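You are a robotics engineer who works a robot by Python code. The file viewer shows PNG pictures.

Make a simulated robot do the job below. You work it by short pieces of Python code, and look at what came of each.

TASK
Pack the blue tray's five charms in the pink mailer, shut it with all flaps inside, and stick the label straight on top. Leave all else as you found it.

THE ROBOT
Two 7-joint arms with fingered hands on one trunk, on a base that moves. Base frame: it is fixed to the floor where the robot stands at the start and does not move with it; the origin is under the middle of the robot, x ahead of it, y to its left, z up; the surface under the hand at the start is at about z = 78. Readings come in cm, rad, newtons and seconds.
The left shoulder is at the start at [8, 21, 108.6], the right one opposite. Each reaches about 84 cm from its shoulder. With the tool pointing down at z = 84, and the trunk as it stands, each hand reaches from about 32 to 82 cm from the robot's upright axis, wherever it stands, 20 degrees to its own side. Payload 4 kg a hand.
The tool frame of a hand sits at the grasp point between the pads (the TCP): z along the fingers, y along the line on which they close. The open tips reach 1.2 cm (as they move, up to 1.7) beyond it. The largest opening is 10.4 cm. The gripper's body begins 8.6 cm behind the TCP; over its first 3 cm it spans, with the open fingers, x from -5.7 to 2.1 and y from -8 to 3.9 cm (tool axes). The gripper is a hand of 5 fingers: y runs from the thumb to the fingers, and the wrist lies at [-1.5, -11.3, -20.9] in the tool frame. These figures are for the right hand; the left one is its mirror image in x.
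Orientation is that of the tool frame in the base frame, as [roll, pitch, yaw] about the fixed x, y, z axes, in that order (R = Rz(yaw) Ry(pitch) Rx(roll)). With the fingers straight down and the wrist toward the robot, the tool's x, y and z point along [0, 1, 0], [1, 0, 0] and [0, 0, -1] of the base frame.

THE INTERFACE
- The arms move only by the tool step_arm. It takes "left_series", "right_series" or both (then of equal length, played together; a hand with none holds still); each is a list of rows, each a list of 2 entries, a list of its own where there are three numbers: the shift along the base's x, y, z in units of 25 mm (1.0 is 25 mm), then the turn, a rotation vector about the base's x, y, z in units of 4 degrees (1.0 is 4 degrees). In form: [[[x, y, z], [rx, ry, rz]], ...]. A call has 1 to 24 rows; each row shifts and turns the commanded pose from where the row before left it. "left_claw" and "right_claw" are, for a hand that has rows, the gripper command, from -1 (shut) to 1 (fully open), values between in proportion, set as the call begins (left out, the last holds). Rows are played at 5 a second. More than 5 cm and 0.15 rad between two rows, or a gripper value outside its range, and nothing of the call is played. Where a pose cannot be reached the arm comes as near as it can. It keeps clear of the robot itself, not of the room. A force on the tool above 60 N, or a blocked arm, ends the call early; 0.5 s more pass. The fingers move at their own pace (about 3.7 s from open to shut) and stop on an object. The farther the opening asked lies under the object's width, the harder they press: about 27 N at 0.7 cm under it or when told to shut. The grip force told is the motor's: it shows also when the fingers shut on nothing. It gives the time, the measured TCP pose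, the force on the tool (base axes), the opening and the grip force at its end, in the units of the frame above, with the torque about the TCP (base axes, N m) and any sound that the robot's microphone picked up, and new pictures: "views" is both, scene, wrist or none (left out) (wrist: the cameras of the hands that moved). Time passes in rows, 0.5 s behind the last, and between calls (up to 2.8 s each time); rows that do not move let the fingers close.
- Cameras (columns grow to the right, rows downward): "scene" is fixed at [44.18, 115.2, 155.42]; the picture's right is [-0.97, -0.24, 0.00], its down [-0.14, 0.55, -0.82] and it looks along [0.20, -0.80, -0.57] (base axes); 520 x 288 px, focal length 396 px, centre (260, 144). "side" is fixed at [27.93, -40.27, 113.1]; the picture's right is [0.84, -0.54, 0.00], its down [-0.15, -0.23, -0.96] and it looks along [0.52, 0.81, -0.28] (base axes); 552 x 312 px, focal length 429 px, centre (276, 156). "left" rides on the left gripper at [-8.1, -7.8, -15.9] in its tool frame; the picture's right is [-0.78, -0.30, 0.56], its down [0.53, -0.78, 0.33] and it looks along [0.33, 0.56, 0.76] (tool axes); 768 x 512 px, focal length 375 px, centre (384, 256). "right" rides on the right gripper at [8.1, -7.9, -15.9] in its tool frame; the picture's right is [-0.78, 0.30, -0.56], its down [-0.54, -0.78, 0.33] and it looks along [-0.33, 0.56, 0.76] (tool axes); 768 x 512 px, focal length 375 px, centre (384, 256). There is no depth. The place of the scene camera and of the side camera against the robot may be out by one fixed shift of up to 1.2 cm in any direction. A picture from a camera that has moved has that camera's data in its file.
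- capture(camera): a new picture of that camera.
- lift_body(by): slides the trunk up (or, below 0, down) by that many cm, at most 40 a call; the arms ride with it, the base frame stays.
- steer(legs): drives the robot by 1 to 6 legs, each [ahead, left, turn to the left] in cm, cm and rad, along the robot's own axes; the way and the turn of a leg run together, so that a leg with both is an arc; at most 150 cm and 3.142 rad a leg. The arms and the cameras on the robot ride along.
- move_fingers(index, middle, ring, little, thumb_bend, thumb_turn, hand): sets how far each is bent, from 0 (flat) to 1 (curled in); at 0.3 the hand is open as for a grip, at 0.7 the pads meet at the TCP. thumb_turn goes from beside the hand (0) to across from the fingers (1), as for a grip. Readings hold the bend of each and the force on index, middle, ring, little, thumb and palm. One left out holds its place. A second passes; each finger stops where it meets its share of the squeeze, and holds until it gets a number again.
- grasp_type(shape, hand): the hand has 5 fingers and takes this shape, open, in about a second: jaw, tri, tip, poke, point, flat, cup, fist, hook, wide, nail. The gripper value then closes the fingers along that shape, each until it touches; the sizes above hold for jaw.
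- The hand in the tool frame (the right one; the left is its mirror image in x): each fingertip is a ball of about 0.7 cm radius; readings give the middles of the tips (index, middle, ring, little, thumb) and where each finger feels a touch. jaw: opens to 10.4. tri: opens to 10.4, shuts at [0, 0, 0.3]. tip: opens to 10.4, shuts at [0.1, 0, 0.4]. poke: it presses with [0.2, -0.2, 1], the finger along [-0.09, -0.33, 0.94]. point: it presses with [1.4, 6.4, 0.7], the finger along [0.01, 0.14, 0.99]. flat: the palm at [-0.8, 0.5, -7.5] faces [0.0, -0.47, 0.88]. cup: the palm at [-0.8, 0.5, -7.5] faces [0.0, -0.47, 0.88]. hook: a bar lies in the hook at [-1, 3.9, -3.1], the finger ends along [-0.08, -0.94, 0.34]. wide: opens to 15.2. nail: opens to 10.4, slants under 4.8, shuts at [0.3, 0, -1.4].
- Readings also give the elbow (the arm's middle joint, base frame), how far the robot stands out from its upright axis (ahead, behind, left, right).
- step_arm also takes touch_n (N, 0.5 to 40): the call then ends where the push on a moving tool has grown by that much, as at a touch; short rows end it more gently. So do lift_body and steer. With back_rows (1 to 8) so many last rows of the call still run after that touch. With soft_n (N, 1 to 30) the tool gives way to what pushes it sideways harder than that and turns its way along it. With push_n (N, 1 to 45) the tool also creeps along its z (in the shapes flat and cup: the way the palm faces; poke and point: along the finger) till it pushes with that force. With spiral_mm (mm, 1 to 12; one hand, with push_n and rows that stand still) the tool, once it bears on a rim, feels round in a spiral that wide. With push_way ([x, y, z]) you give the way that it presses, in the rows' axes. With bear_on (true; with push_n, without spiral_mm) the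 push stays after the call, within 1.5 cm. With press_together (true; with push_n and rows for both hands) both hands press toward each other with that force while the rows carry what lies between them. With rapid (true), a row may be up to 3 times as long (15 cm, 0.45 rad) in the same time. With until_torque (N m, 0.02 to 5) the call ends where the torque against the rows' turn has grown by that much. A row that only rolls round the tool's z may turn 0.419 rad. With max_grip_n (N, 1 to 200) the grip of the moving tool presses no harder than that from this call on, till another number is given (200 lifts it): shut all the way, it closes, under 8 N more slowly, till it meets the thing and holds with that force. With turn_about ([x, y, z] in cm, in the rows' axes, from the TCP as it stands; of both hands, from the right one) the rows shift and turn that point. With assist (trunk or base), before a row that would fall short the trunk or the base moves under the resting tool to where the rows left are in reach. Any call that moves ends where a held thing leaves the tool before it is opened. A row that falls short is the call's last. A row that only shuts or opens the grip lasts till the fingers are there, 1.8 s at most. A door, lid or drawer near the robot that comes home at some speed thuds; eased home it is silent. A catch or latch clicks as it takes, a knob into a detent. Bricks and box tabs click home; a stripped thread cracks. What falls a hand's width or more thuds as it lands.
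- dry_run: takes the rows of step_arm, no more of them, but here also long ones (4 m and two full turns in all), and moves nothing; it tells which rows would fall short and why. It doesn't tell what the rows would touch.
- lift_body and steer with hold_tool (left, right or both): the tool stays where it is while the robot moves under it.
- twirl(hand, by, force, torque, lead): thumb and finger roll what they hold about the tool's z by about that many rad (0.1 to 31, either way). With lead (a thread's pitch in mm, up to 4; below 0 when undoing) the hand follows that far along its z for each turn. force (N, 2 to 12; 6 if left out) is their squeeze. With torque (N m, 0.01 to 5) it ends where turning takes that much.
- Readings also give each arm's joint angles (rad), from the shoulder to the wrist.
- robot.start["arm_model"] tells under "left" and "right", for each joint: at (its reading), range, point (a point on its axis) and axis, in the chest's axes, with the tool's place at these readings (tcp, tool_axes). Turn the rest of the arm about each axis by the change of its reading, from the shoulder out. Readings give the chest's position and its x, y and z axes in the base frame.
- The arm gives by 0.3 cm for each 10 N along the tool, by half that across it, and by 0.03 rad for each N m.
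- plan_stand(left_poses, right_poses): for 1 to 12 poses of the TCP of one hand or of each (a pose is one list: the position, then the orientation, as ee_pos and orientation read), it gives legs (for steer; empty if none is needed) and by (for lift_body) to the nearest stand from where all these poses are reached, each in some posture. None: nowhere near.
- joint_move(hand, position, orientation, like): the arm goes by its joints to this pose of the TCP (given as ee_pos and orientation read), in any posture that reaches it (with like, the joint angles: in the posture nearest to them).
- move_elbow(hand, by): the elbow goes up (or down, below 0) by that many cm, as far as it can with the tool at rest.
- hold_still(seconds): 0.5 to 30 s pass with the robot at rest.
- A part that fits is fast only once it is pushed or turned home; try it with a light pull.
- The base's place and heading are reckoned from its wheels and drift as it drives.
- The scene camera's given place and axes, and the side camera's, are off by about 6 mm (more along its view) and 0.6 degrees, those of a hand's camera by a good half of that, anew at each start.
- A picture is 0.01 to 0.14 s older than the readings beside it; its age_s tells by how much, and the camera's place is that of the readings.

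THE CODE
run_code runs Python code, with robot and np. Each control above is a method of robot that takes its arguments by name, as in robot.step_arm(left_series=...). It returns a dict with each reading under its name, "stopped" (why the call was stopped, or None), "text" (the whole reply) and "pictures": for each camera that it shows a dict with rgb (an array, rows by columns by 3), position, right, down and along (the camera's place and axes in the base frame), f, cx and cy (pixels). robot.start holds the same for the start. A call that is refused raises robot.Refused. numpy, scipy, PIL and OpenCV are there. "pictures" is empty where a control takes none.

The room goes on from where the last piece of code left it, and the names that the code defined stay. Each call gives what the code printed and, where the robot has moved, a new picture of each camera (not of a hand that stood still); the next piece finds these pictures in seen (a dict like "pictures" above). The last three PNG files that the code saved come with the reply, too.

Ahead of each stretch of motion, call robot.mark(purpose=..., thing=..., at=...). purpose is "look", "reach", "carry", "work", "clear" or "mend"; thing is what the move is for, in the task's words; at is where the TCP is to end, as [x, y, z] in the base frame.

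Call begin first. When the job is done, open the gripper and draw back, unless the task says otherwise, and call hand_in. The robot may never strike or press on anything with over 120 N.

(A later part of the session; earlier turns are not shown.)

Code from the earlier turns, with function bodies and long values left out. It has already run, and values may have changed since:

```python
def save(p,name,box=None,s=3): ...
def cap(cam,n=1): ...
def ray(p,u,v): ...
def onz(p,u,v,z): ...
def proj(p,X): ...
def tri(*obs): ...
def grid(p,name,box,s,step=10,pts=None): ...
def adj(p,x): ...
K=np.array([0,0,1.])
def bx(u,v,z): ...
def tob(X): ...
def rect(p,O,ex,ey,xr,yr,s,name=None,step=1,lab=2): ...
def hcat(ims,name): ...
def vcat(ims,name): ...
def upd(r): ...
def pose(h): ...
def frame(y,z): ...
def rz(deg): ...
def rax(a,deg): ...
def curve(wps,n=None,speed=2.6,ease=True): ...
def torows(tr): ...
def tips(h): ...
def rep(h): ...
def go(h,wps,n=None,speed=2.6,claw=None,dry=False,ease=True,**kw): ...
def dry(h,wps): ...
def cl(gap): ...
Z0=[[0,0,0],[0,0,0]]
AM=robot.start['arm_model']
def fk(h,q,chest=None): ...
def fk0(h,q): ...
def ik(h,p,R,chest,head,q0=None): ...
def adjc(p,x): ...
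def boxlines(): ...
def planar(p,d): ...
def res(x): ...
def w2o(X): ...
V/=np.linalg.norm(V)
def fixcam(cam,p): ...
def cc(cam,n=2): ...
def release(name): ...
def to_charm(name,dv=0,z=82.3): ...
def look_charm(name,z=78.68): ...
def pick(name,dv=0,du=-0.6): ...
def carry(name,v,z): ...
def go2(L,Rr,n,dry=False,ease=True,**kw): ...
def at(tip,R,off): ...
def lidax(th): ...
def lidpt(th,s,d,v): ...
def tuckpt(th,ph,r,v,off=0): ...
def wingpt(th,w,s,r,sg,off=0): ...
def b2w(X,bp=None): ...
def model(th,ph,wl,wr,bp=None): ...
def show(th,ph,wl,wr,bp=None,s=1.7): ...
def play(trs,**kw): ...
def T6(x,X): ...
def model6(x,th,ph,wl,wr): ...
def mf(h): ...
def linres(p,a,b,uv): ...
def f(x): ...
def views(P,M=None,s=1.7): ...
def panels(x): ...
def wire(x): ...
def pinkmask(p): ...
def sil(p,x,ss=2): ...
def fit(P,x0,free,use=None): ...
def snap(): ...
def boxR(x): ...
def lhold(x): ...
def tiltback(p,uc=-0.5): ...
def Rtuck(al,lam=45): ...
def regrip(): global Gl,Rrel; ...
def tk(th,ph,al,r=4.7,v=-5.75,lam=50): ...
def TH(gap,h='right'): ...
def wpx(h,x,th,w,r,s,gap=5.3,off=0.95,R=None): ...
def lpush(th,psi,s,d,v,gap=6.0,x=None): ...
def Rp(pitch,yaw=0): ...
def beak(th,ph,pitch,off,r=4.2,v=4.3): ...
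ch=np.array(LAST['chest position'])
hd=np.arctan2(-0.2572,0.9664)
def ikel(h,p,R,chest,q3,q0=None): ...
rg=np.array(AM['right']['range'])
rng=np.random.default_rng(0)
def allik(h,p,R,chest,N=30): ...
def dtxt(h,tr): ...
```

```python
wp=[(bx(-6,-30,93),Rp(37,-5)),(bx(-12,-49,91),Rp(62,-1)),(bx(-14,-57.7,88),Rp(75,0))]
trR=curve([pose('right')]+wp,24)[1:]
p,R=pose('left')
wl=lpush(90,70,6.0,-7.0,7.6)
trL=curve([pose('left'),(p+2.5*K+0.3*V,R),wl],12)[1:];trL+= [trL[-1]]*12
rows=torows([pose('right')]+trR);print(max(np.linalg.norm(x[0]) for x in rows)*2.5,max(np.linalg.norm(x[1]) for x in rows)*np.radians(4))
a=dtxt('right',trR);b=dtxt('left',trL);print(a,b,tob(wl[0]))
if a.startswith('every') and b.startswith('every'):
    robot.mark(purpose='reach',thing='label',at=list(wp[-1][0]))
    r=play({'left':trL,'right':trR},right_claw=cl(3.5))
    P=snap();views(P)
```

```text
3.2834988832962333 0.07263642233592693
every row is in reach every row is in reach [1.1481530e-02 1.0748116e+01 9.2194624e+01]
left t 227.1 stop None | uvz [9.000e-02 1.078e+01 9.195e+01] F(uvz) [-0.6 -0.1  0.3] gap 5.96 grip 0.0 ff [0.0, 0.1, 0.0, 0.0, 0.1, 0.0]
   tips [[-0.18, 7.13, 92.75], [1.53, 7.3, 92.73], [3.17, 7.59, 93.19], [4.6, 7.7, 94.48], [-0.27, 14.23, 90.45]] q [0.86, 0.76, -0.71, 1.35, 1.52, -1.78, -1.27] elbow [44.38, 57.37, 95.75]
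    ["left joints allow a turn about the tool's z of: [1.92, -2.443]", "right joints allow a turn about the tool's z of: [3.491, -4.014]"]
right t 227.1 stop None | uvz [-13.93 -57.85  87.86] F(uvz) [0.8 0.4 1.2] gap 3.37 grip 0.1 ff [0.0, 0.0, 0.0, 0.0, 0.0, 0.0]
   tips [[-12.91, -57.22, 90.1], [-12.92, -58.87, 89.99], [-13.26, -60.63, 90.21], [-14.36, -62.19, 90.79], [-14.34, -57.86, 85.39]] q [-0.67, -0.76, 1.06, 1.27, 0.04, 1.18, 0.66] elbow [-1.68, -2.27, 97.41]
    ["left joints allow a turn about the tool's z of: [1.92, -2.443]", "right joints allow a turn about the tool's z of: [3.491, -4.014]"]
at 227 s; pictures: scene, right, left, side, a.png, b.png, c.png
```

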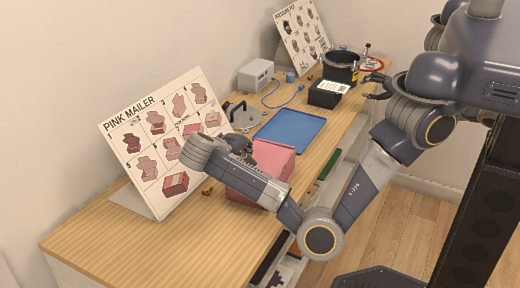

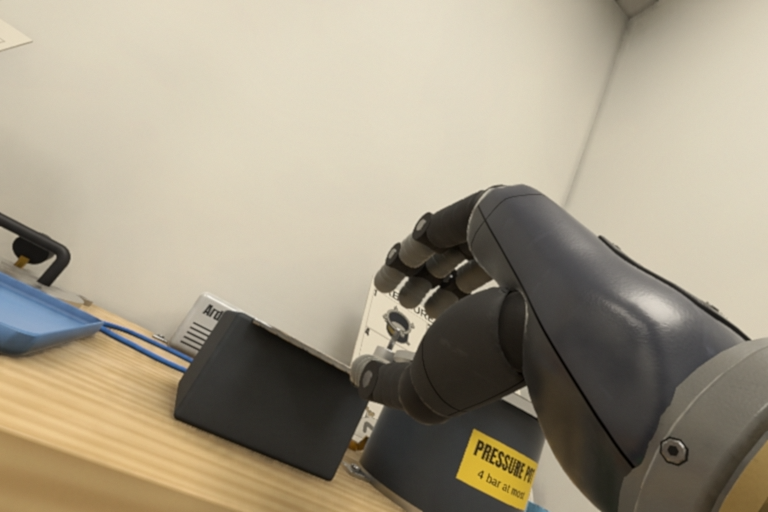

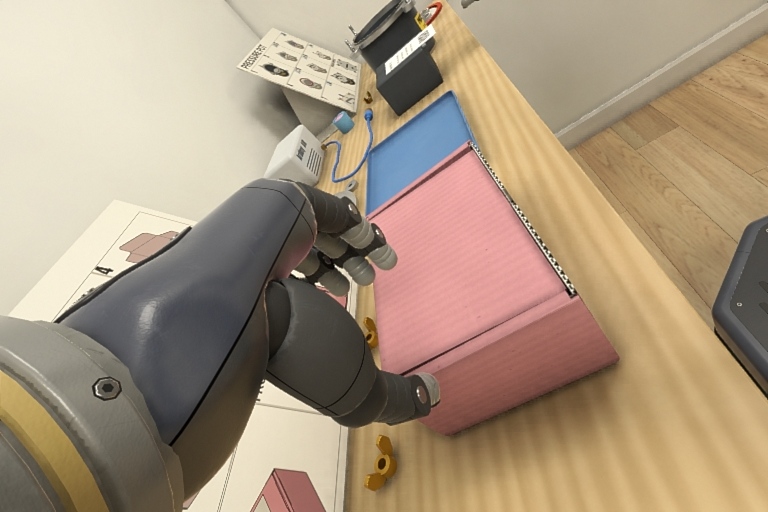

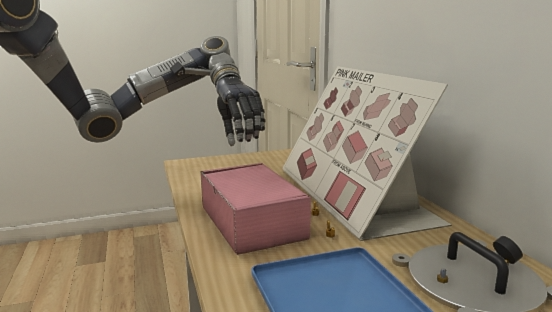

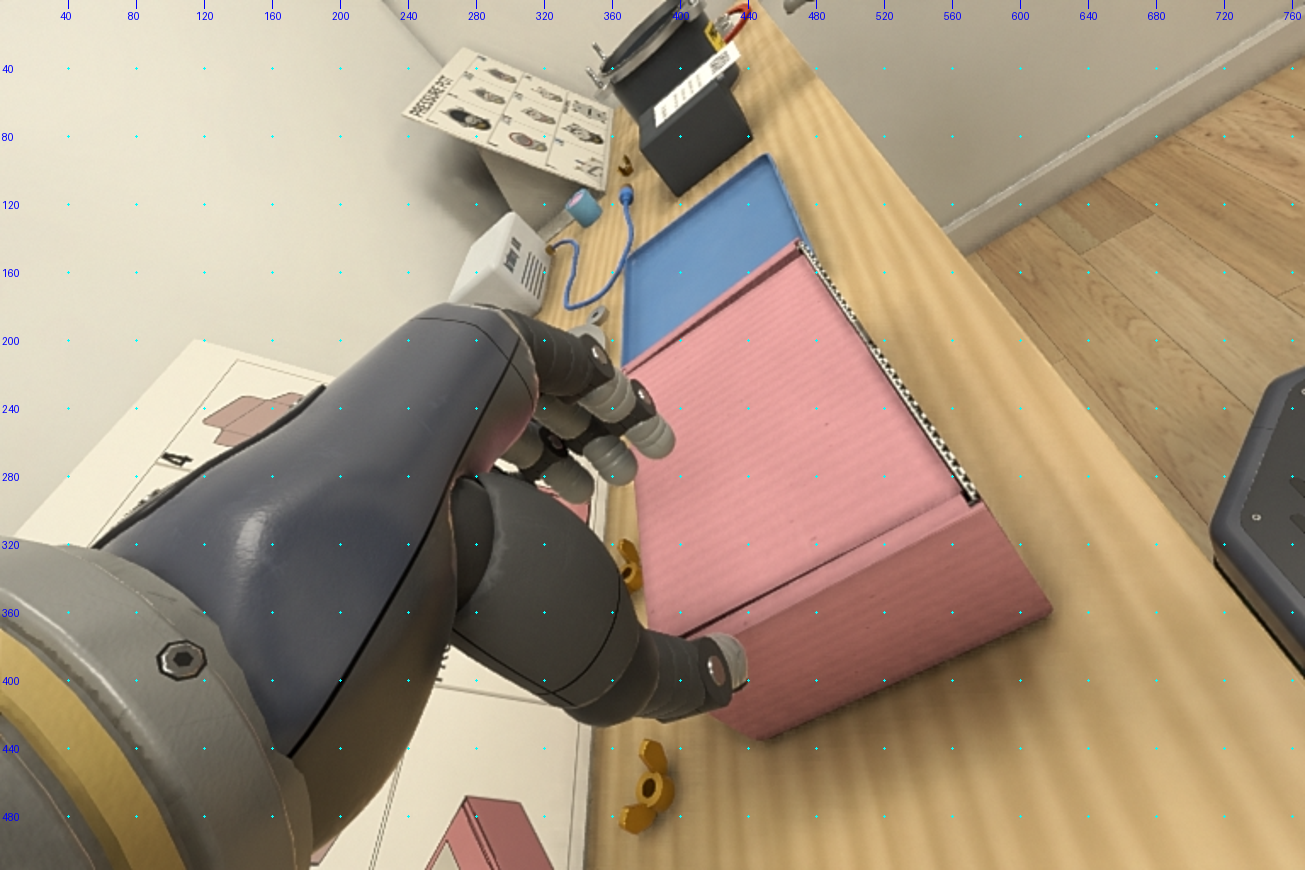

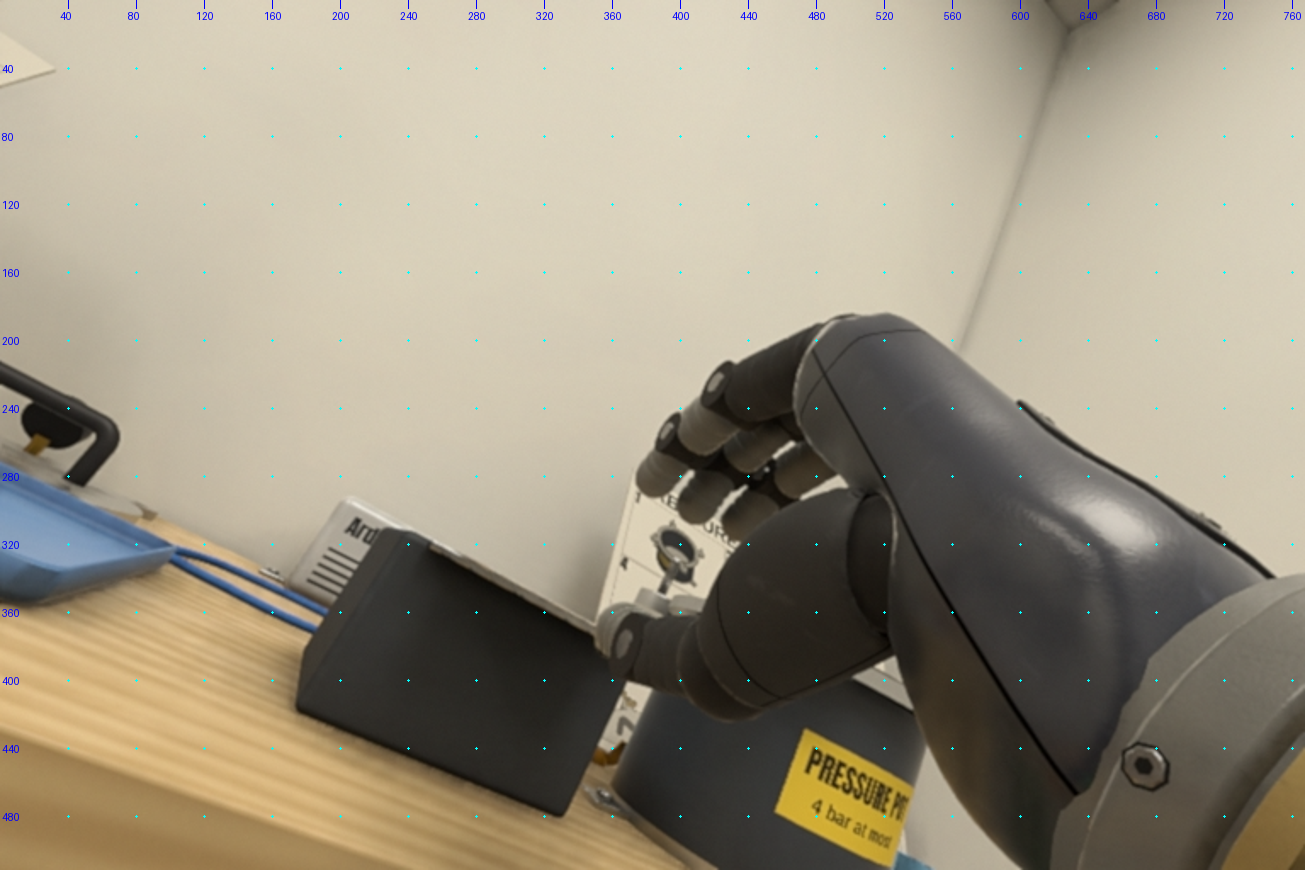

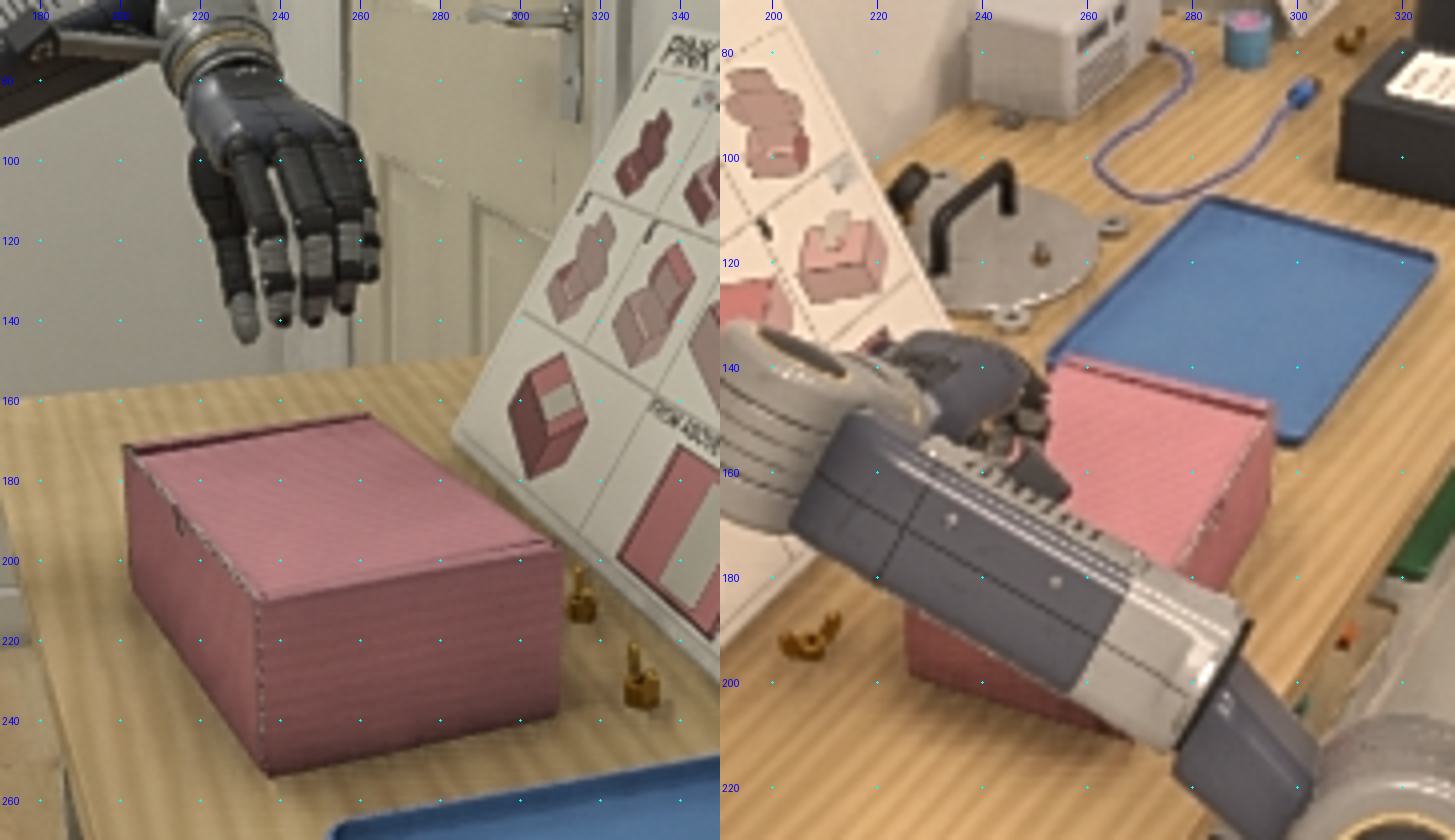

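```python
Rc=cc('right',4);L2=cc('left',4);S=cc('scene',6)
lab=[bx(*c,85.9) for c in [(3.8,-54),(3.7,-61.3),(-7.75,-61.5),(-7.7,-53.8),(3.8,-54)]]
print(tob(Rc['position']))
tp=[[t] for t in tips('right')]
grid(Rc,'a.png',(160,240,440,490),4.5,20,pts=[[c] for c in lab]+tp)
grid(L2,'b.png',(365,0,495,125),8,10,pts=[[c] for c in lab]+tp)
grid(S,'c.png',(295,55,405,125),10,5,pts=[[c] for c in lab]+tp)
```

```text
[-31.42228208 -49.26157643  84.6214304 ]
at 227 s; pictures: a.png, b.png, c.png
```

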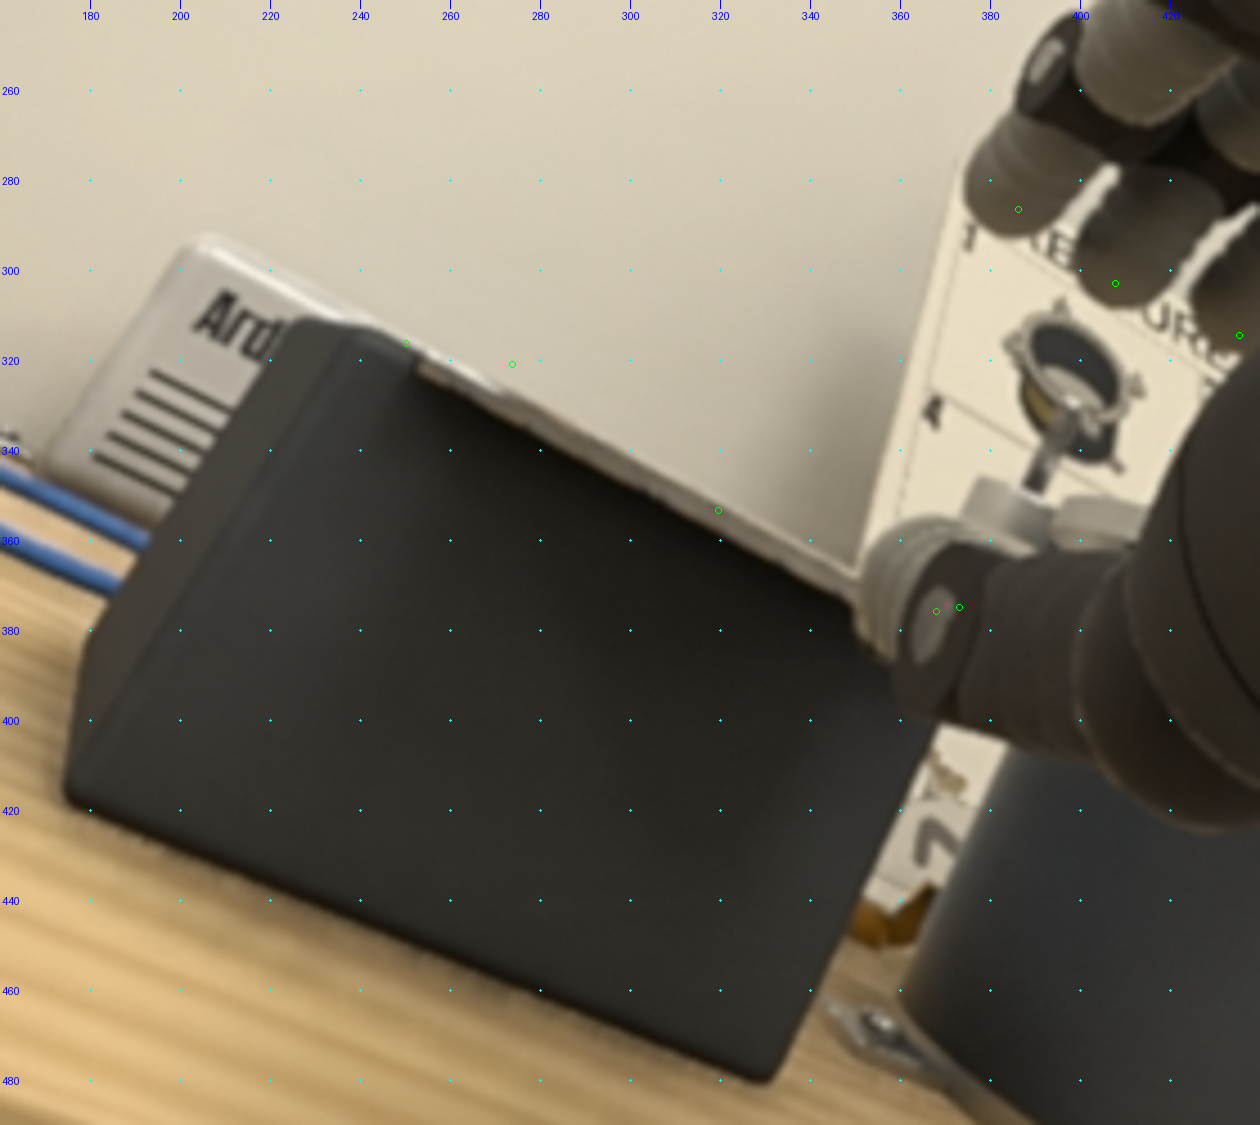

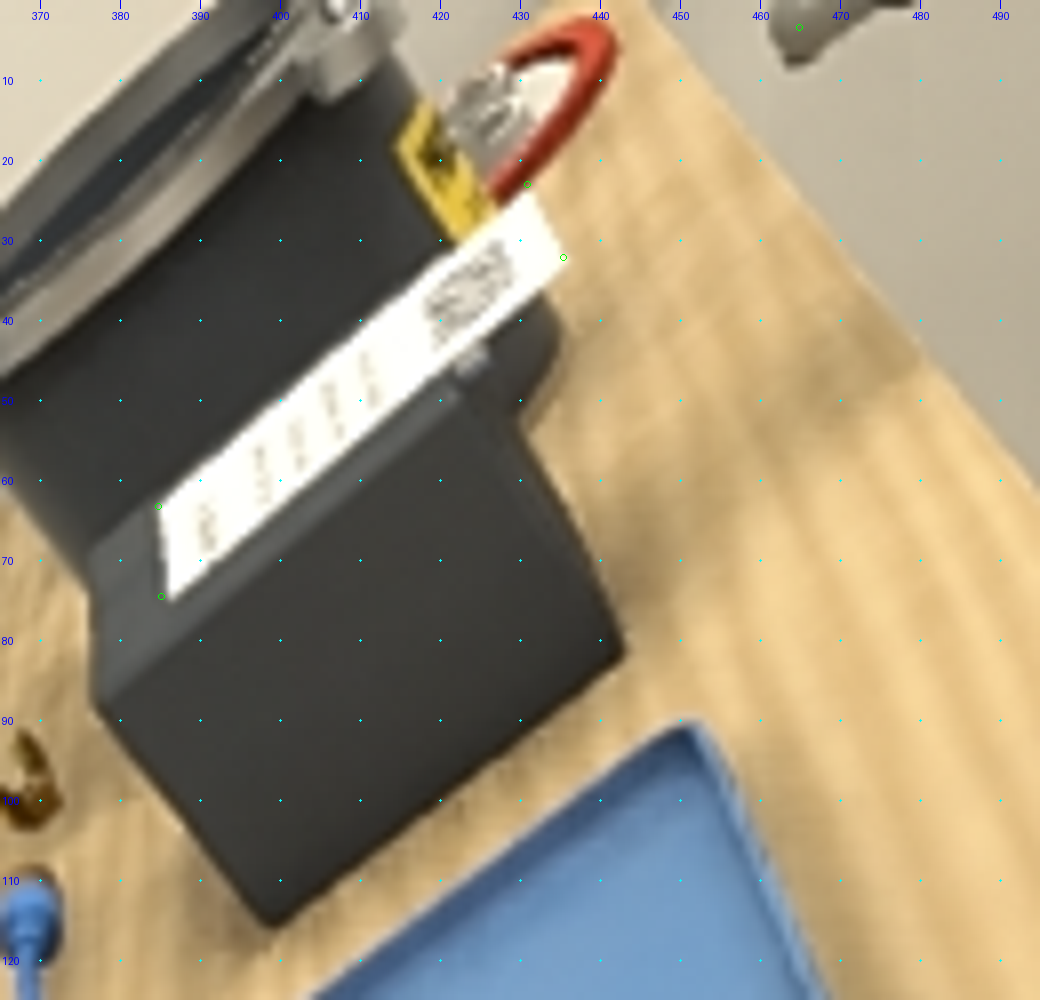

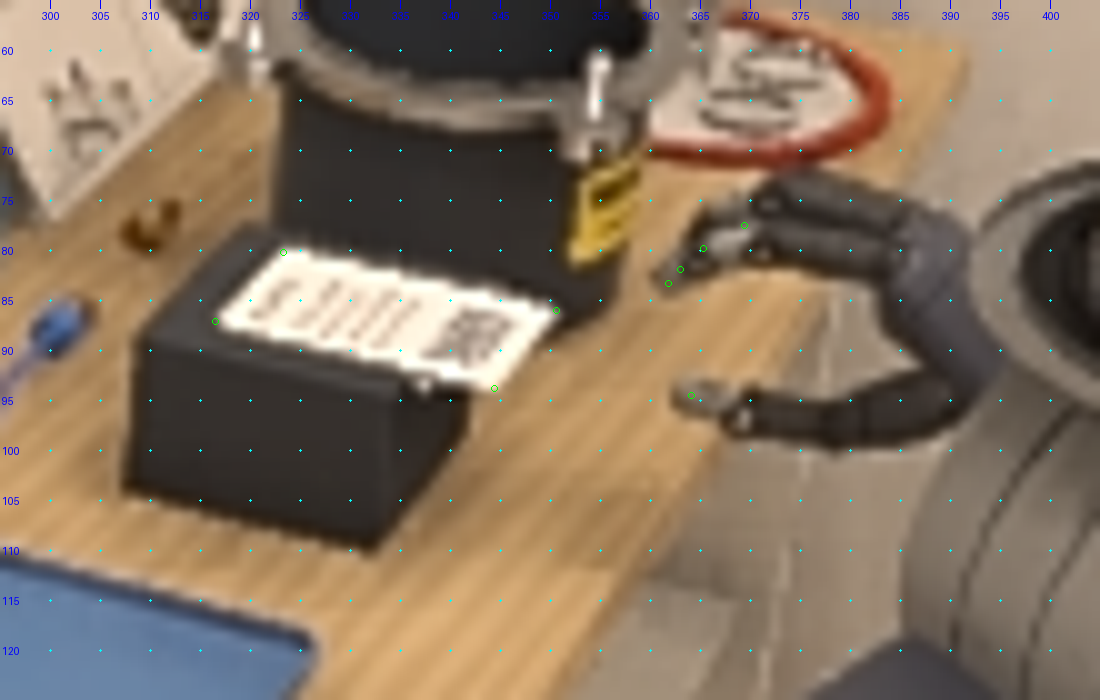

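```python
x,e=tri((S,344.3,94.2),(L2,436,32.5),(Rc,274,326.5));print(tob(x),e)
x,e=tri((S,337.5,93.3),(L2,424,45),(Rc,254,322));print('bar',tob(x),e)
wp=[(bx(-10.5,-57.6,85.8),Rp(82,0)),(bx(-6.85,-57.5,85.5),Rp(84,0))]
tr=curve([pose('right')]+wp,9)[1:]
back=[(bx(-8,-57,91),Rp(82,0)),(bx(-6,-45,94),Rp(80,0)),(bx(-4,-30,95),Rp(80,2)),(bx(-4.5,-15,94),Rp(80,4)),(bx(-5,-3,92),Rp(78,5)),(bx(-5,-3,88.3),Rp(72,5))]
a=dtxt('right',tr);print(a);print(dtxt('right',tr+back))
if a.startswith('every'):
    robot.mark(purpose='reach',thing='label',at=list(wp[-1][0]))
    r=play({'right':tr},right_claw=cl(2.2))
    Rc=cc('right',3);L2=cc('left',3);S=cc('scene',5)
    tp=[[t] for t in tips('right')]
    grid(Rc,'a.png',(160,200,480,490),4,20,pts=tp)
    grid(L2,'b.png',(365,0,495,125),8,10,pts=tp)
    grid(S,'c.png',(295,55,405,125),10,5,pts=tp)
```

```text
[ -7.69353291 -53.98093782  85.67      ] [0.06, 0.09, 0.06]
bar [ -5.01798929 -53.30331968  85.55      ] [0.17, 0.07, 0.2]
every row is in reach
every row is in reach
right t 230.0 stop None | uvz [ -6.91 -57.47  85.55] F(uvz) [ 0.5 -0.4  0. ] gap 2.1 grip 0.1 ff [0.0, 0.0, 0.0, 0.0, 0.0, 0.0]
   tips [[-6.28, -56.88, 87.28], [-6.25, -58.55, 87.34], [-6.73, -60.26, 87.49], [-7.89, -61.8, 87.85], [-6.78, -57.38, 83.62]] q [-1.08, -0.55, 1.33, 0.95, 0.1, 1.35, 0.54] elbow [6.03, -5.39, 93.33]
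    ["right joints allow a turn about the tool's z of: [1.745, -3.665]"]
at 230 s; pictures: scene, right, side, a.png, b.png, c.png
```

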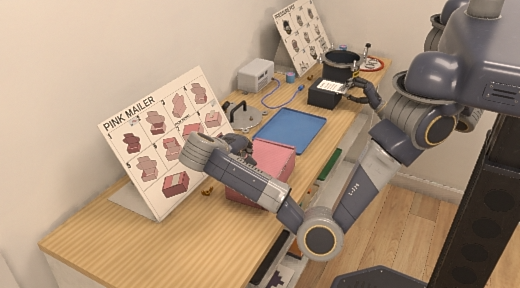

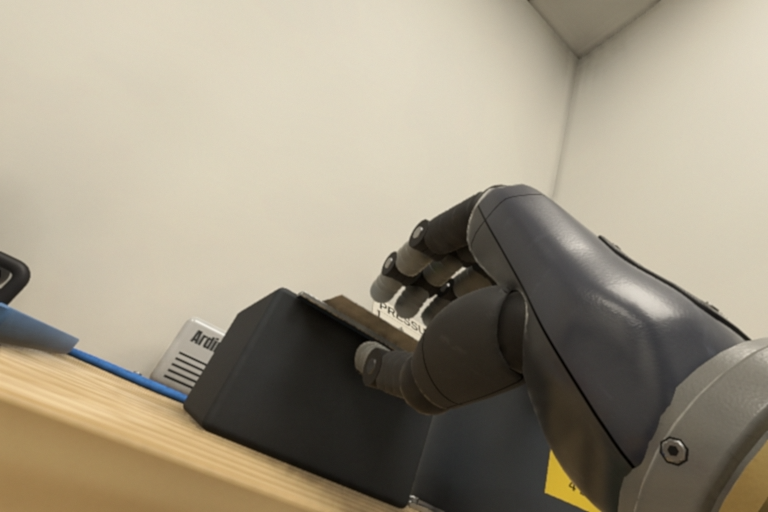

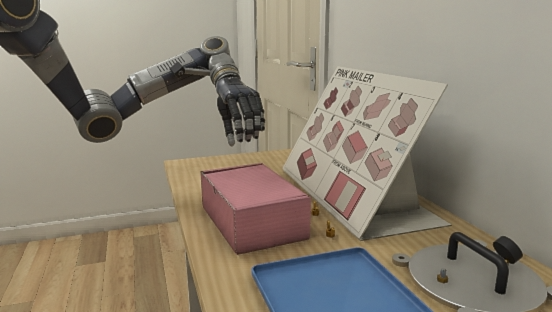

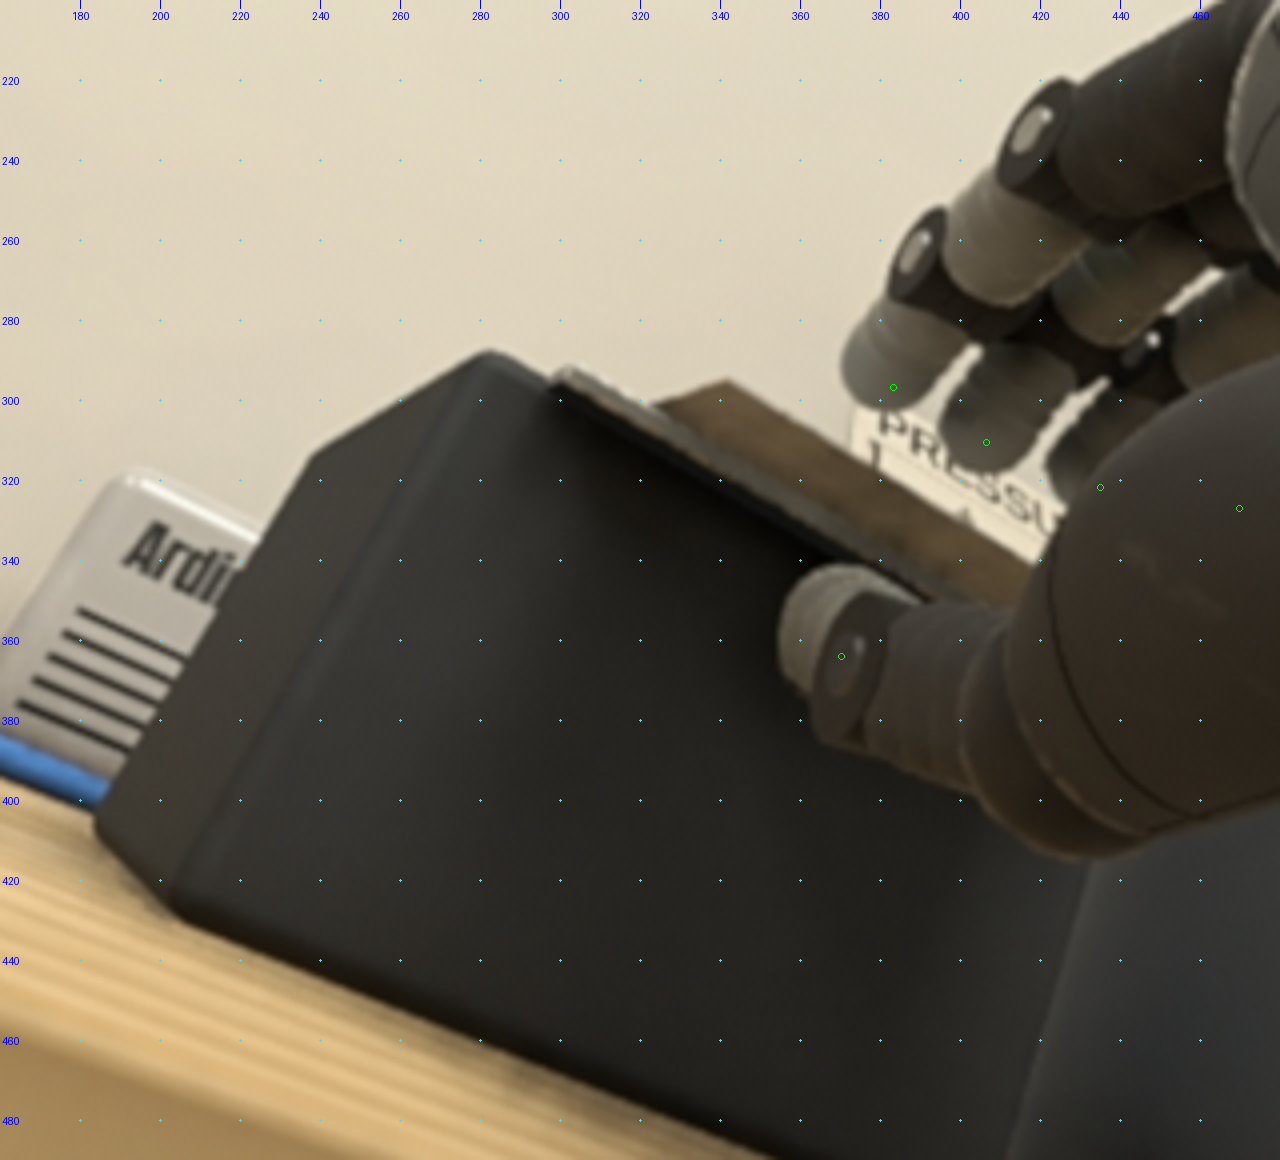

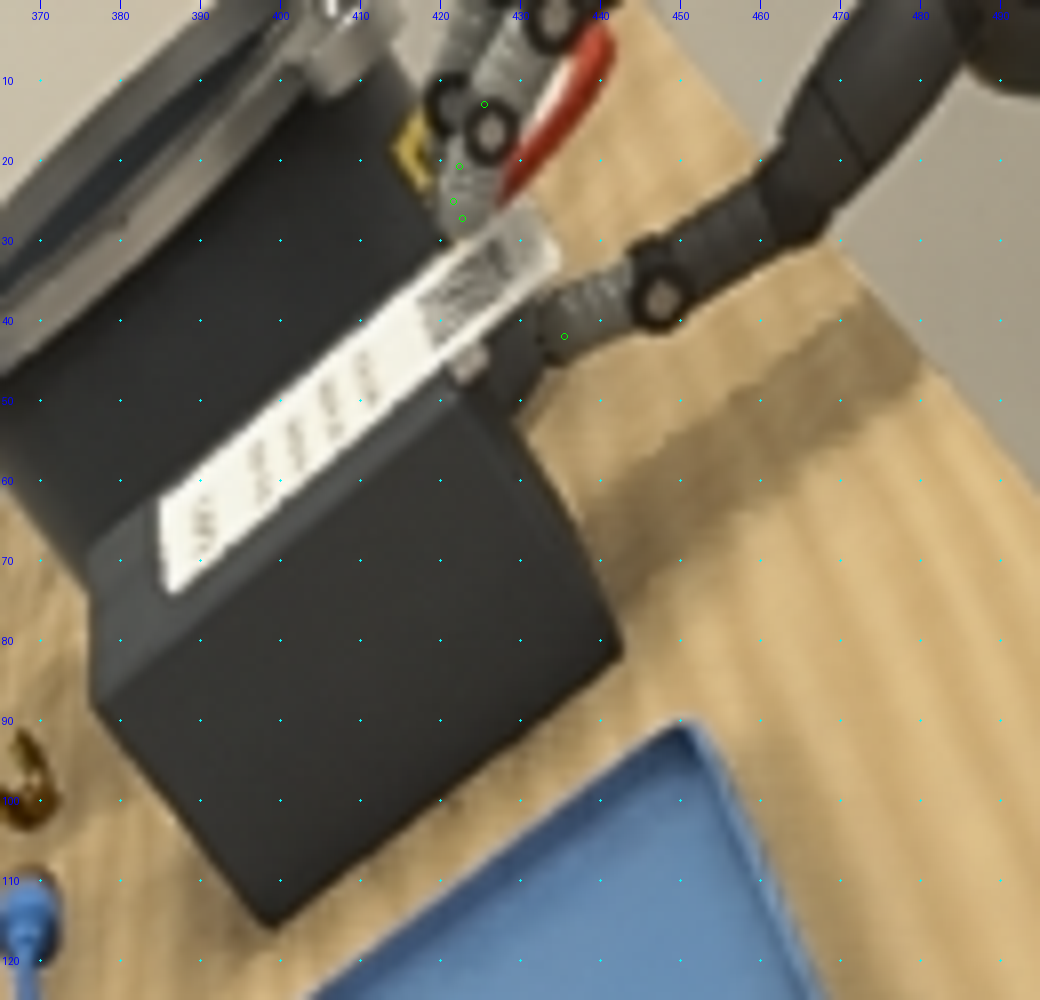

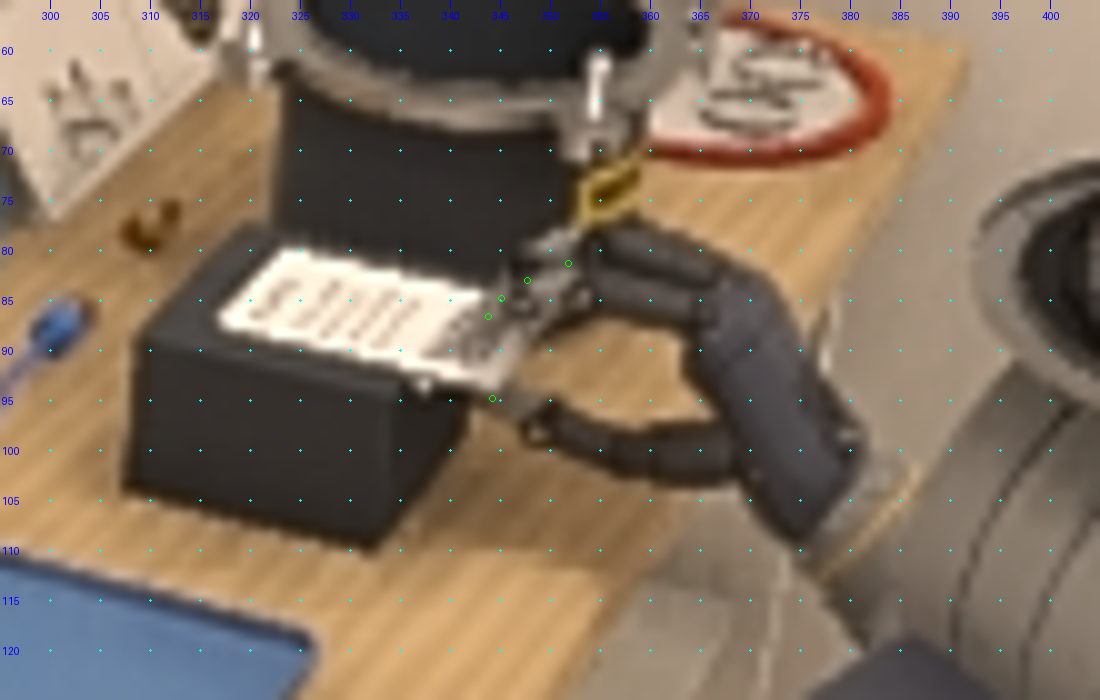

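```python
robot.mark(purpose='reach',thing='label',at=list(pose('right')[0]))
r=upd(robot.step_arm(right_series=[Z0]*5 if np.array(Z0).shape==(2,3) else Z0*5,right_claw=-1,max_grip_n=10));rep('right')
def look3():
    global Rc,L2,S
    Rc=cc('right',2);L2=cc('left',3);S=cc('scene',4)
    grid(Rc,'a.png',(160,170,480,490),3,20)
    grid(L2,'b.png',(365,0,495,125),7,10)
    grid(S,'c.png',(295,55,405,125),9,5)
look3()
```

```text
right t 231.8 stop None | uvz [ -6.98 -57.37  85.78] F(uvz) [0.  0.6 2.9] gap 0.0 grip 9.4 ff [8.3, 1.3, 2.8, 0.0, 8.7, 0.0]
   tips [[-6.53, -56.79, 86.15], [-6.67, -58.46, 86.29], [-6.86, -60.26, 86.2], [-8.21, -61.55, 86.09], [-6.78, -57.38, 85.07]] q [-1.08, -0.55, 1.33, 0.95, 0.1, 1.35, 0.54] elbow [6.03, -5.39, 93.33]
    ['left_mean force: [0.0, 0.0, -0.08]', 'right_mean force: [0.15, 0.2, 0.8]', 'right_touch: [[0.5, -0.1, 0.51], [-1.07, -0.03, 0.43], [-2.73, -0.02, 0.15], -, [0.08, -0.18, 0.21]]', "right joints allow a turn about the tool's z of: [1.745, -3.665]"]
at 232 s; pictures: scene, right, side, a.png, b.png, c.png
```

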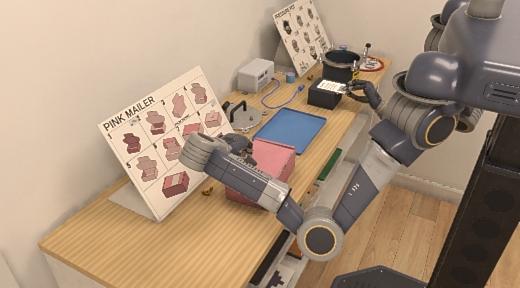

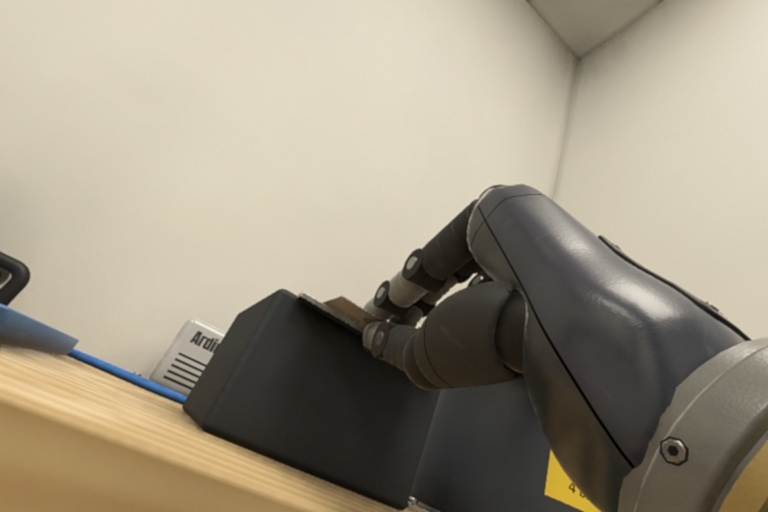

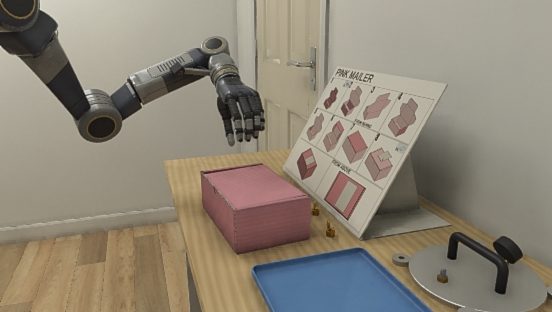

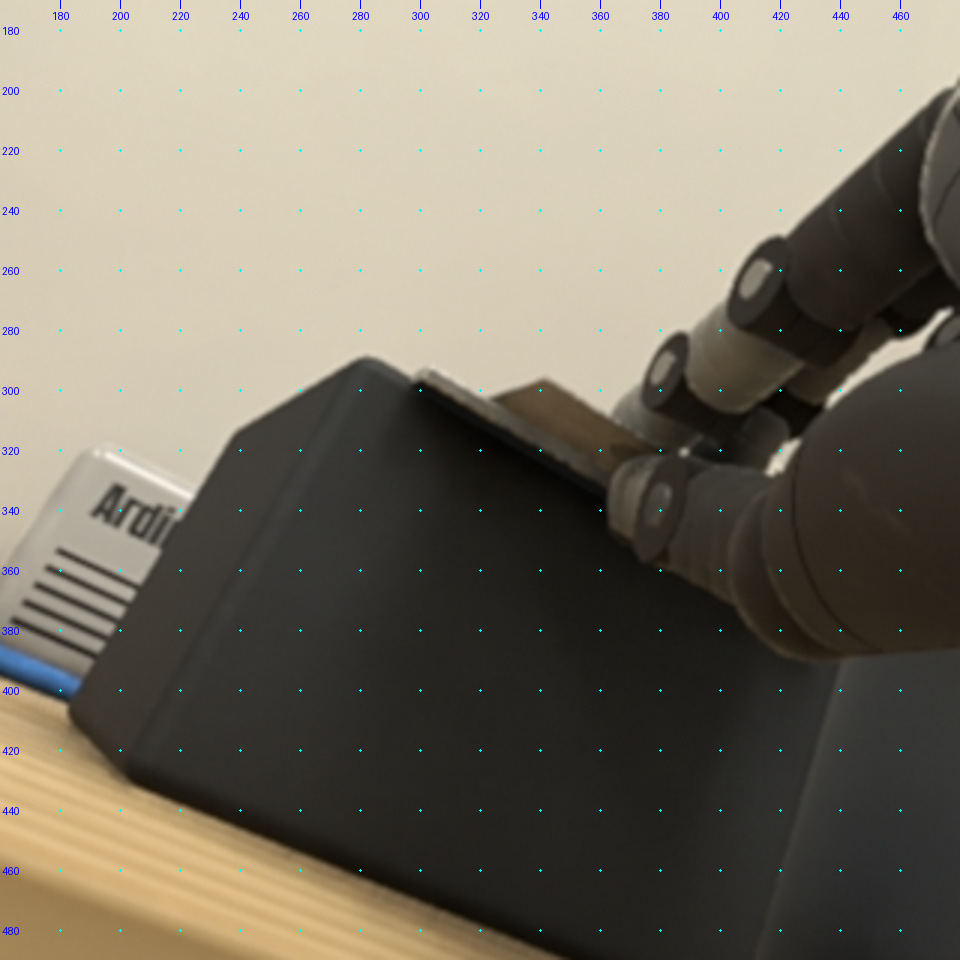

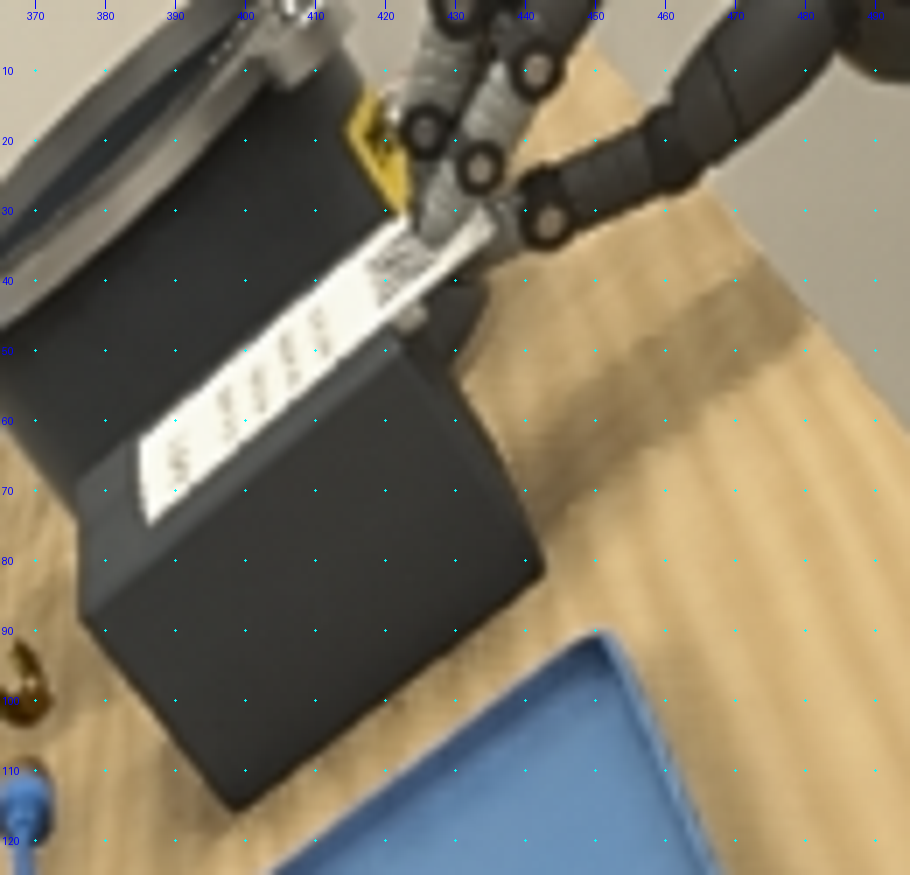

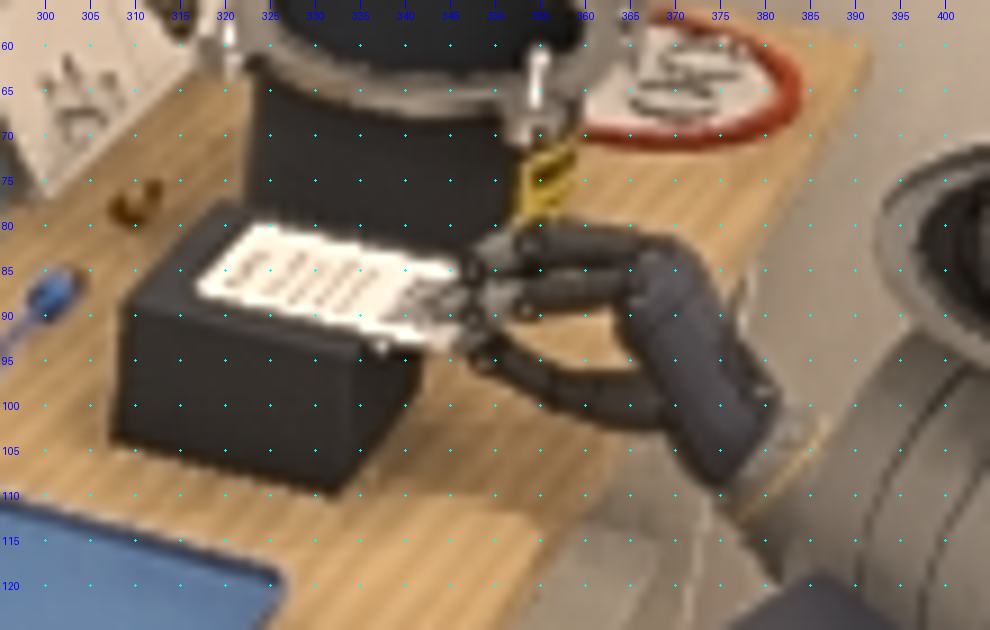

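```python
wp=[(bx(-7.3,-57.4,87.2),Rp(83,0)),(bx(-8,-56.5,90.5),Rp(82,0))]
robot.mark(purpose='carry',thing='label',at=list(wp[-1][0]))
r=go('right',wp,n=10,touch_n=10)
Rc=cc('right',2);L2=cc('left',3);S=cc('scene',4)
grid(Rc,'a.png',(160,170,480,490),3,20)
grid(L2,'b.png',(345,0,475,125),7,10)
grid(S,'c.png',(295,50,405,120),9,5)
```

```text
right t 234.6 stop None | uvz [ -8.   -56.52  90.42] F(uvz) [-0.5 -0.4  0.6] gap 0.0 grip 7.3 ff [5.3, 1.8, 0.3, 0.1, 7.2, 0.0]
   tips [[-7.57, -55.93, 90.64], [-7.67, -57.56, 90.78], [-7.98, -59.2, 90.41], [-9.23, -60.7, 90.75], [-7.83, -56.52, 89.7]] q [-0.84, -0.63, 1.18, 1.25, 0.08, 1.16, 0.59] elbow [2.14, -3.8, 94.91]
    ['right_touch: [[0.4, -0.1, 0.44], [-1.14, -0.1, 0.37], [-2.24, -0.3, 0.04], -, [-0.01, -0.18, 0.31]]', "right joints allow a turn about the tool's z of: [1.571, -3.84]"]
at 235 s; pictures: scene, right, side, a.png, b.png, c.png
```

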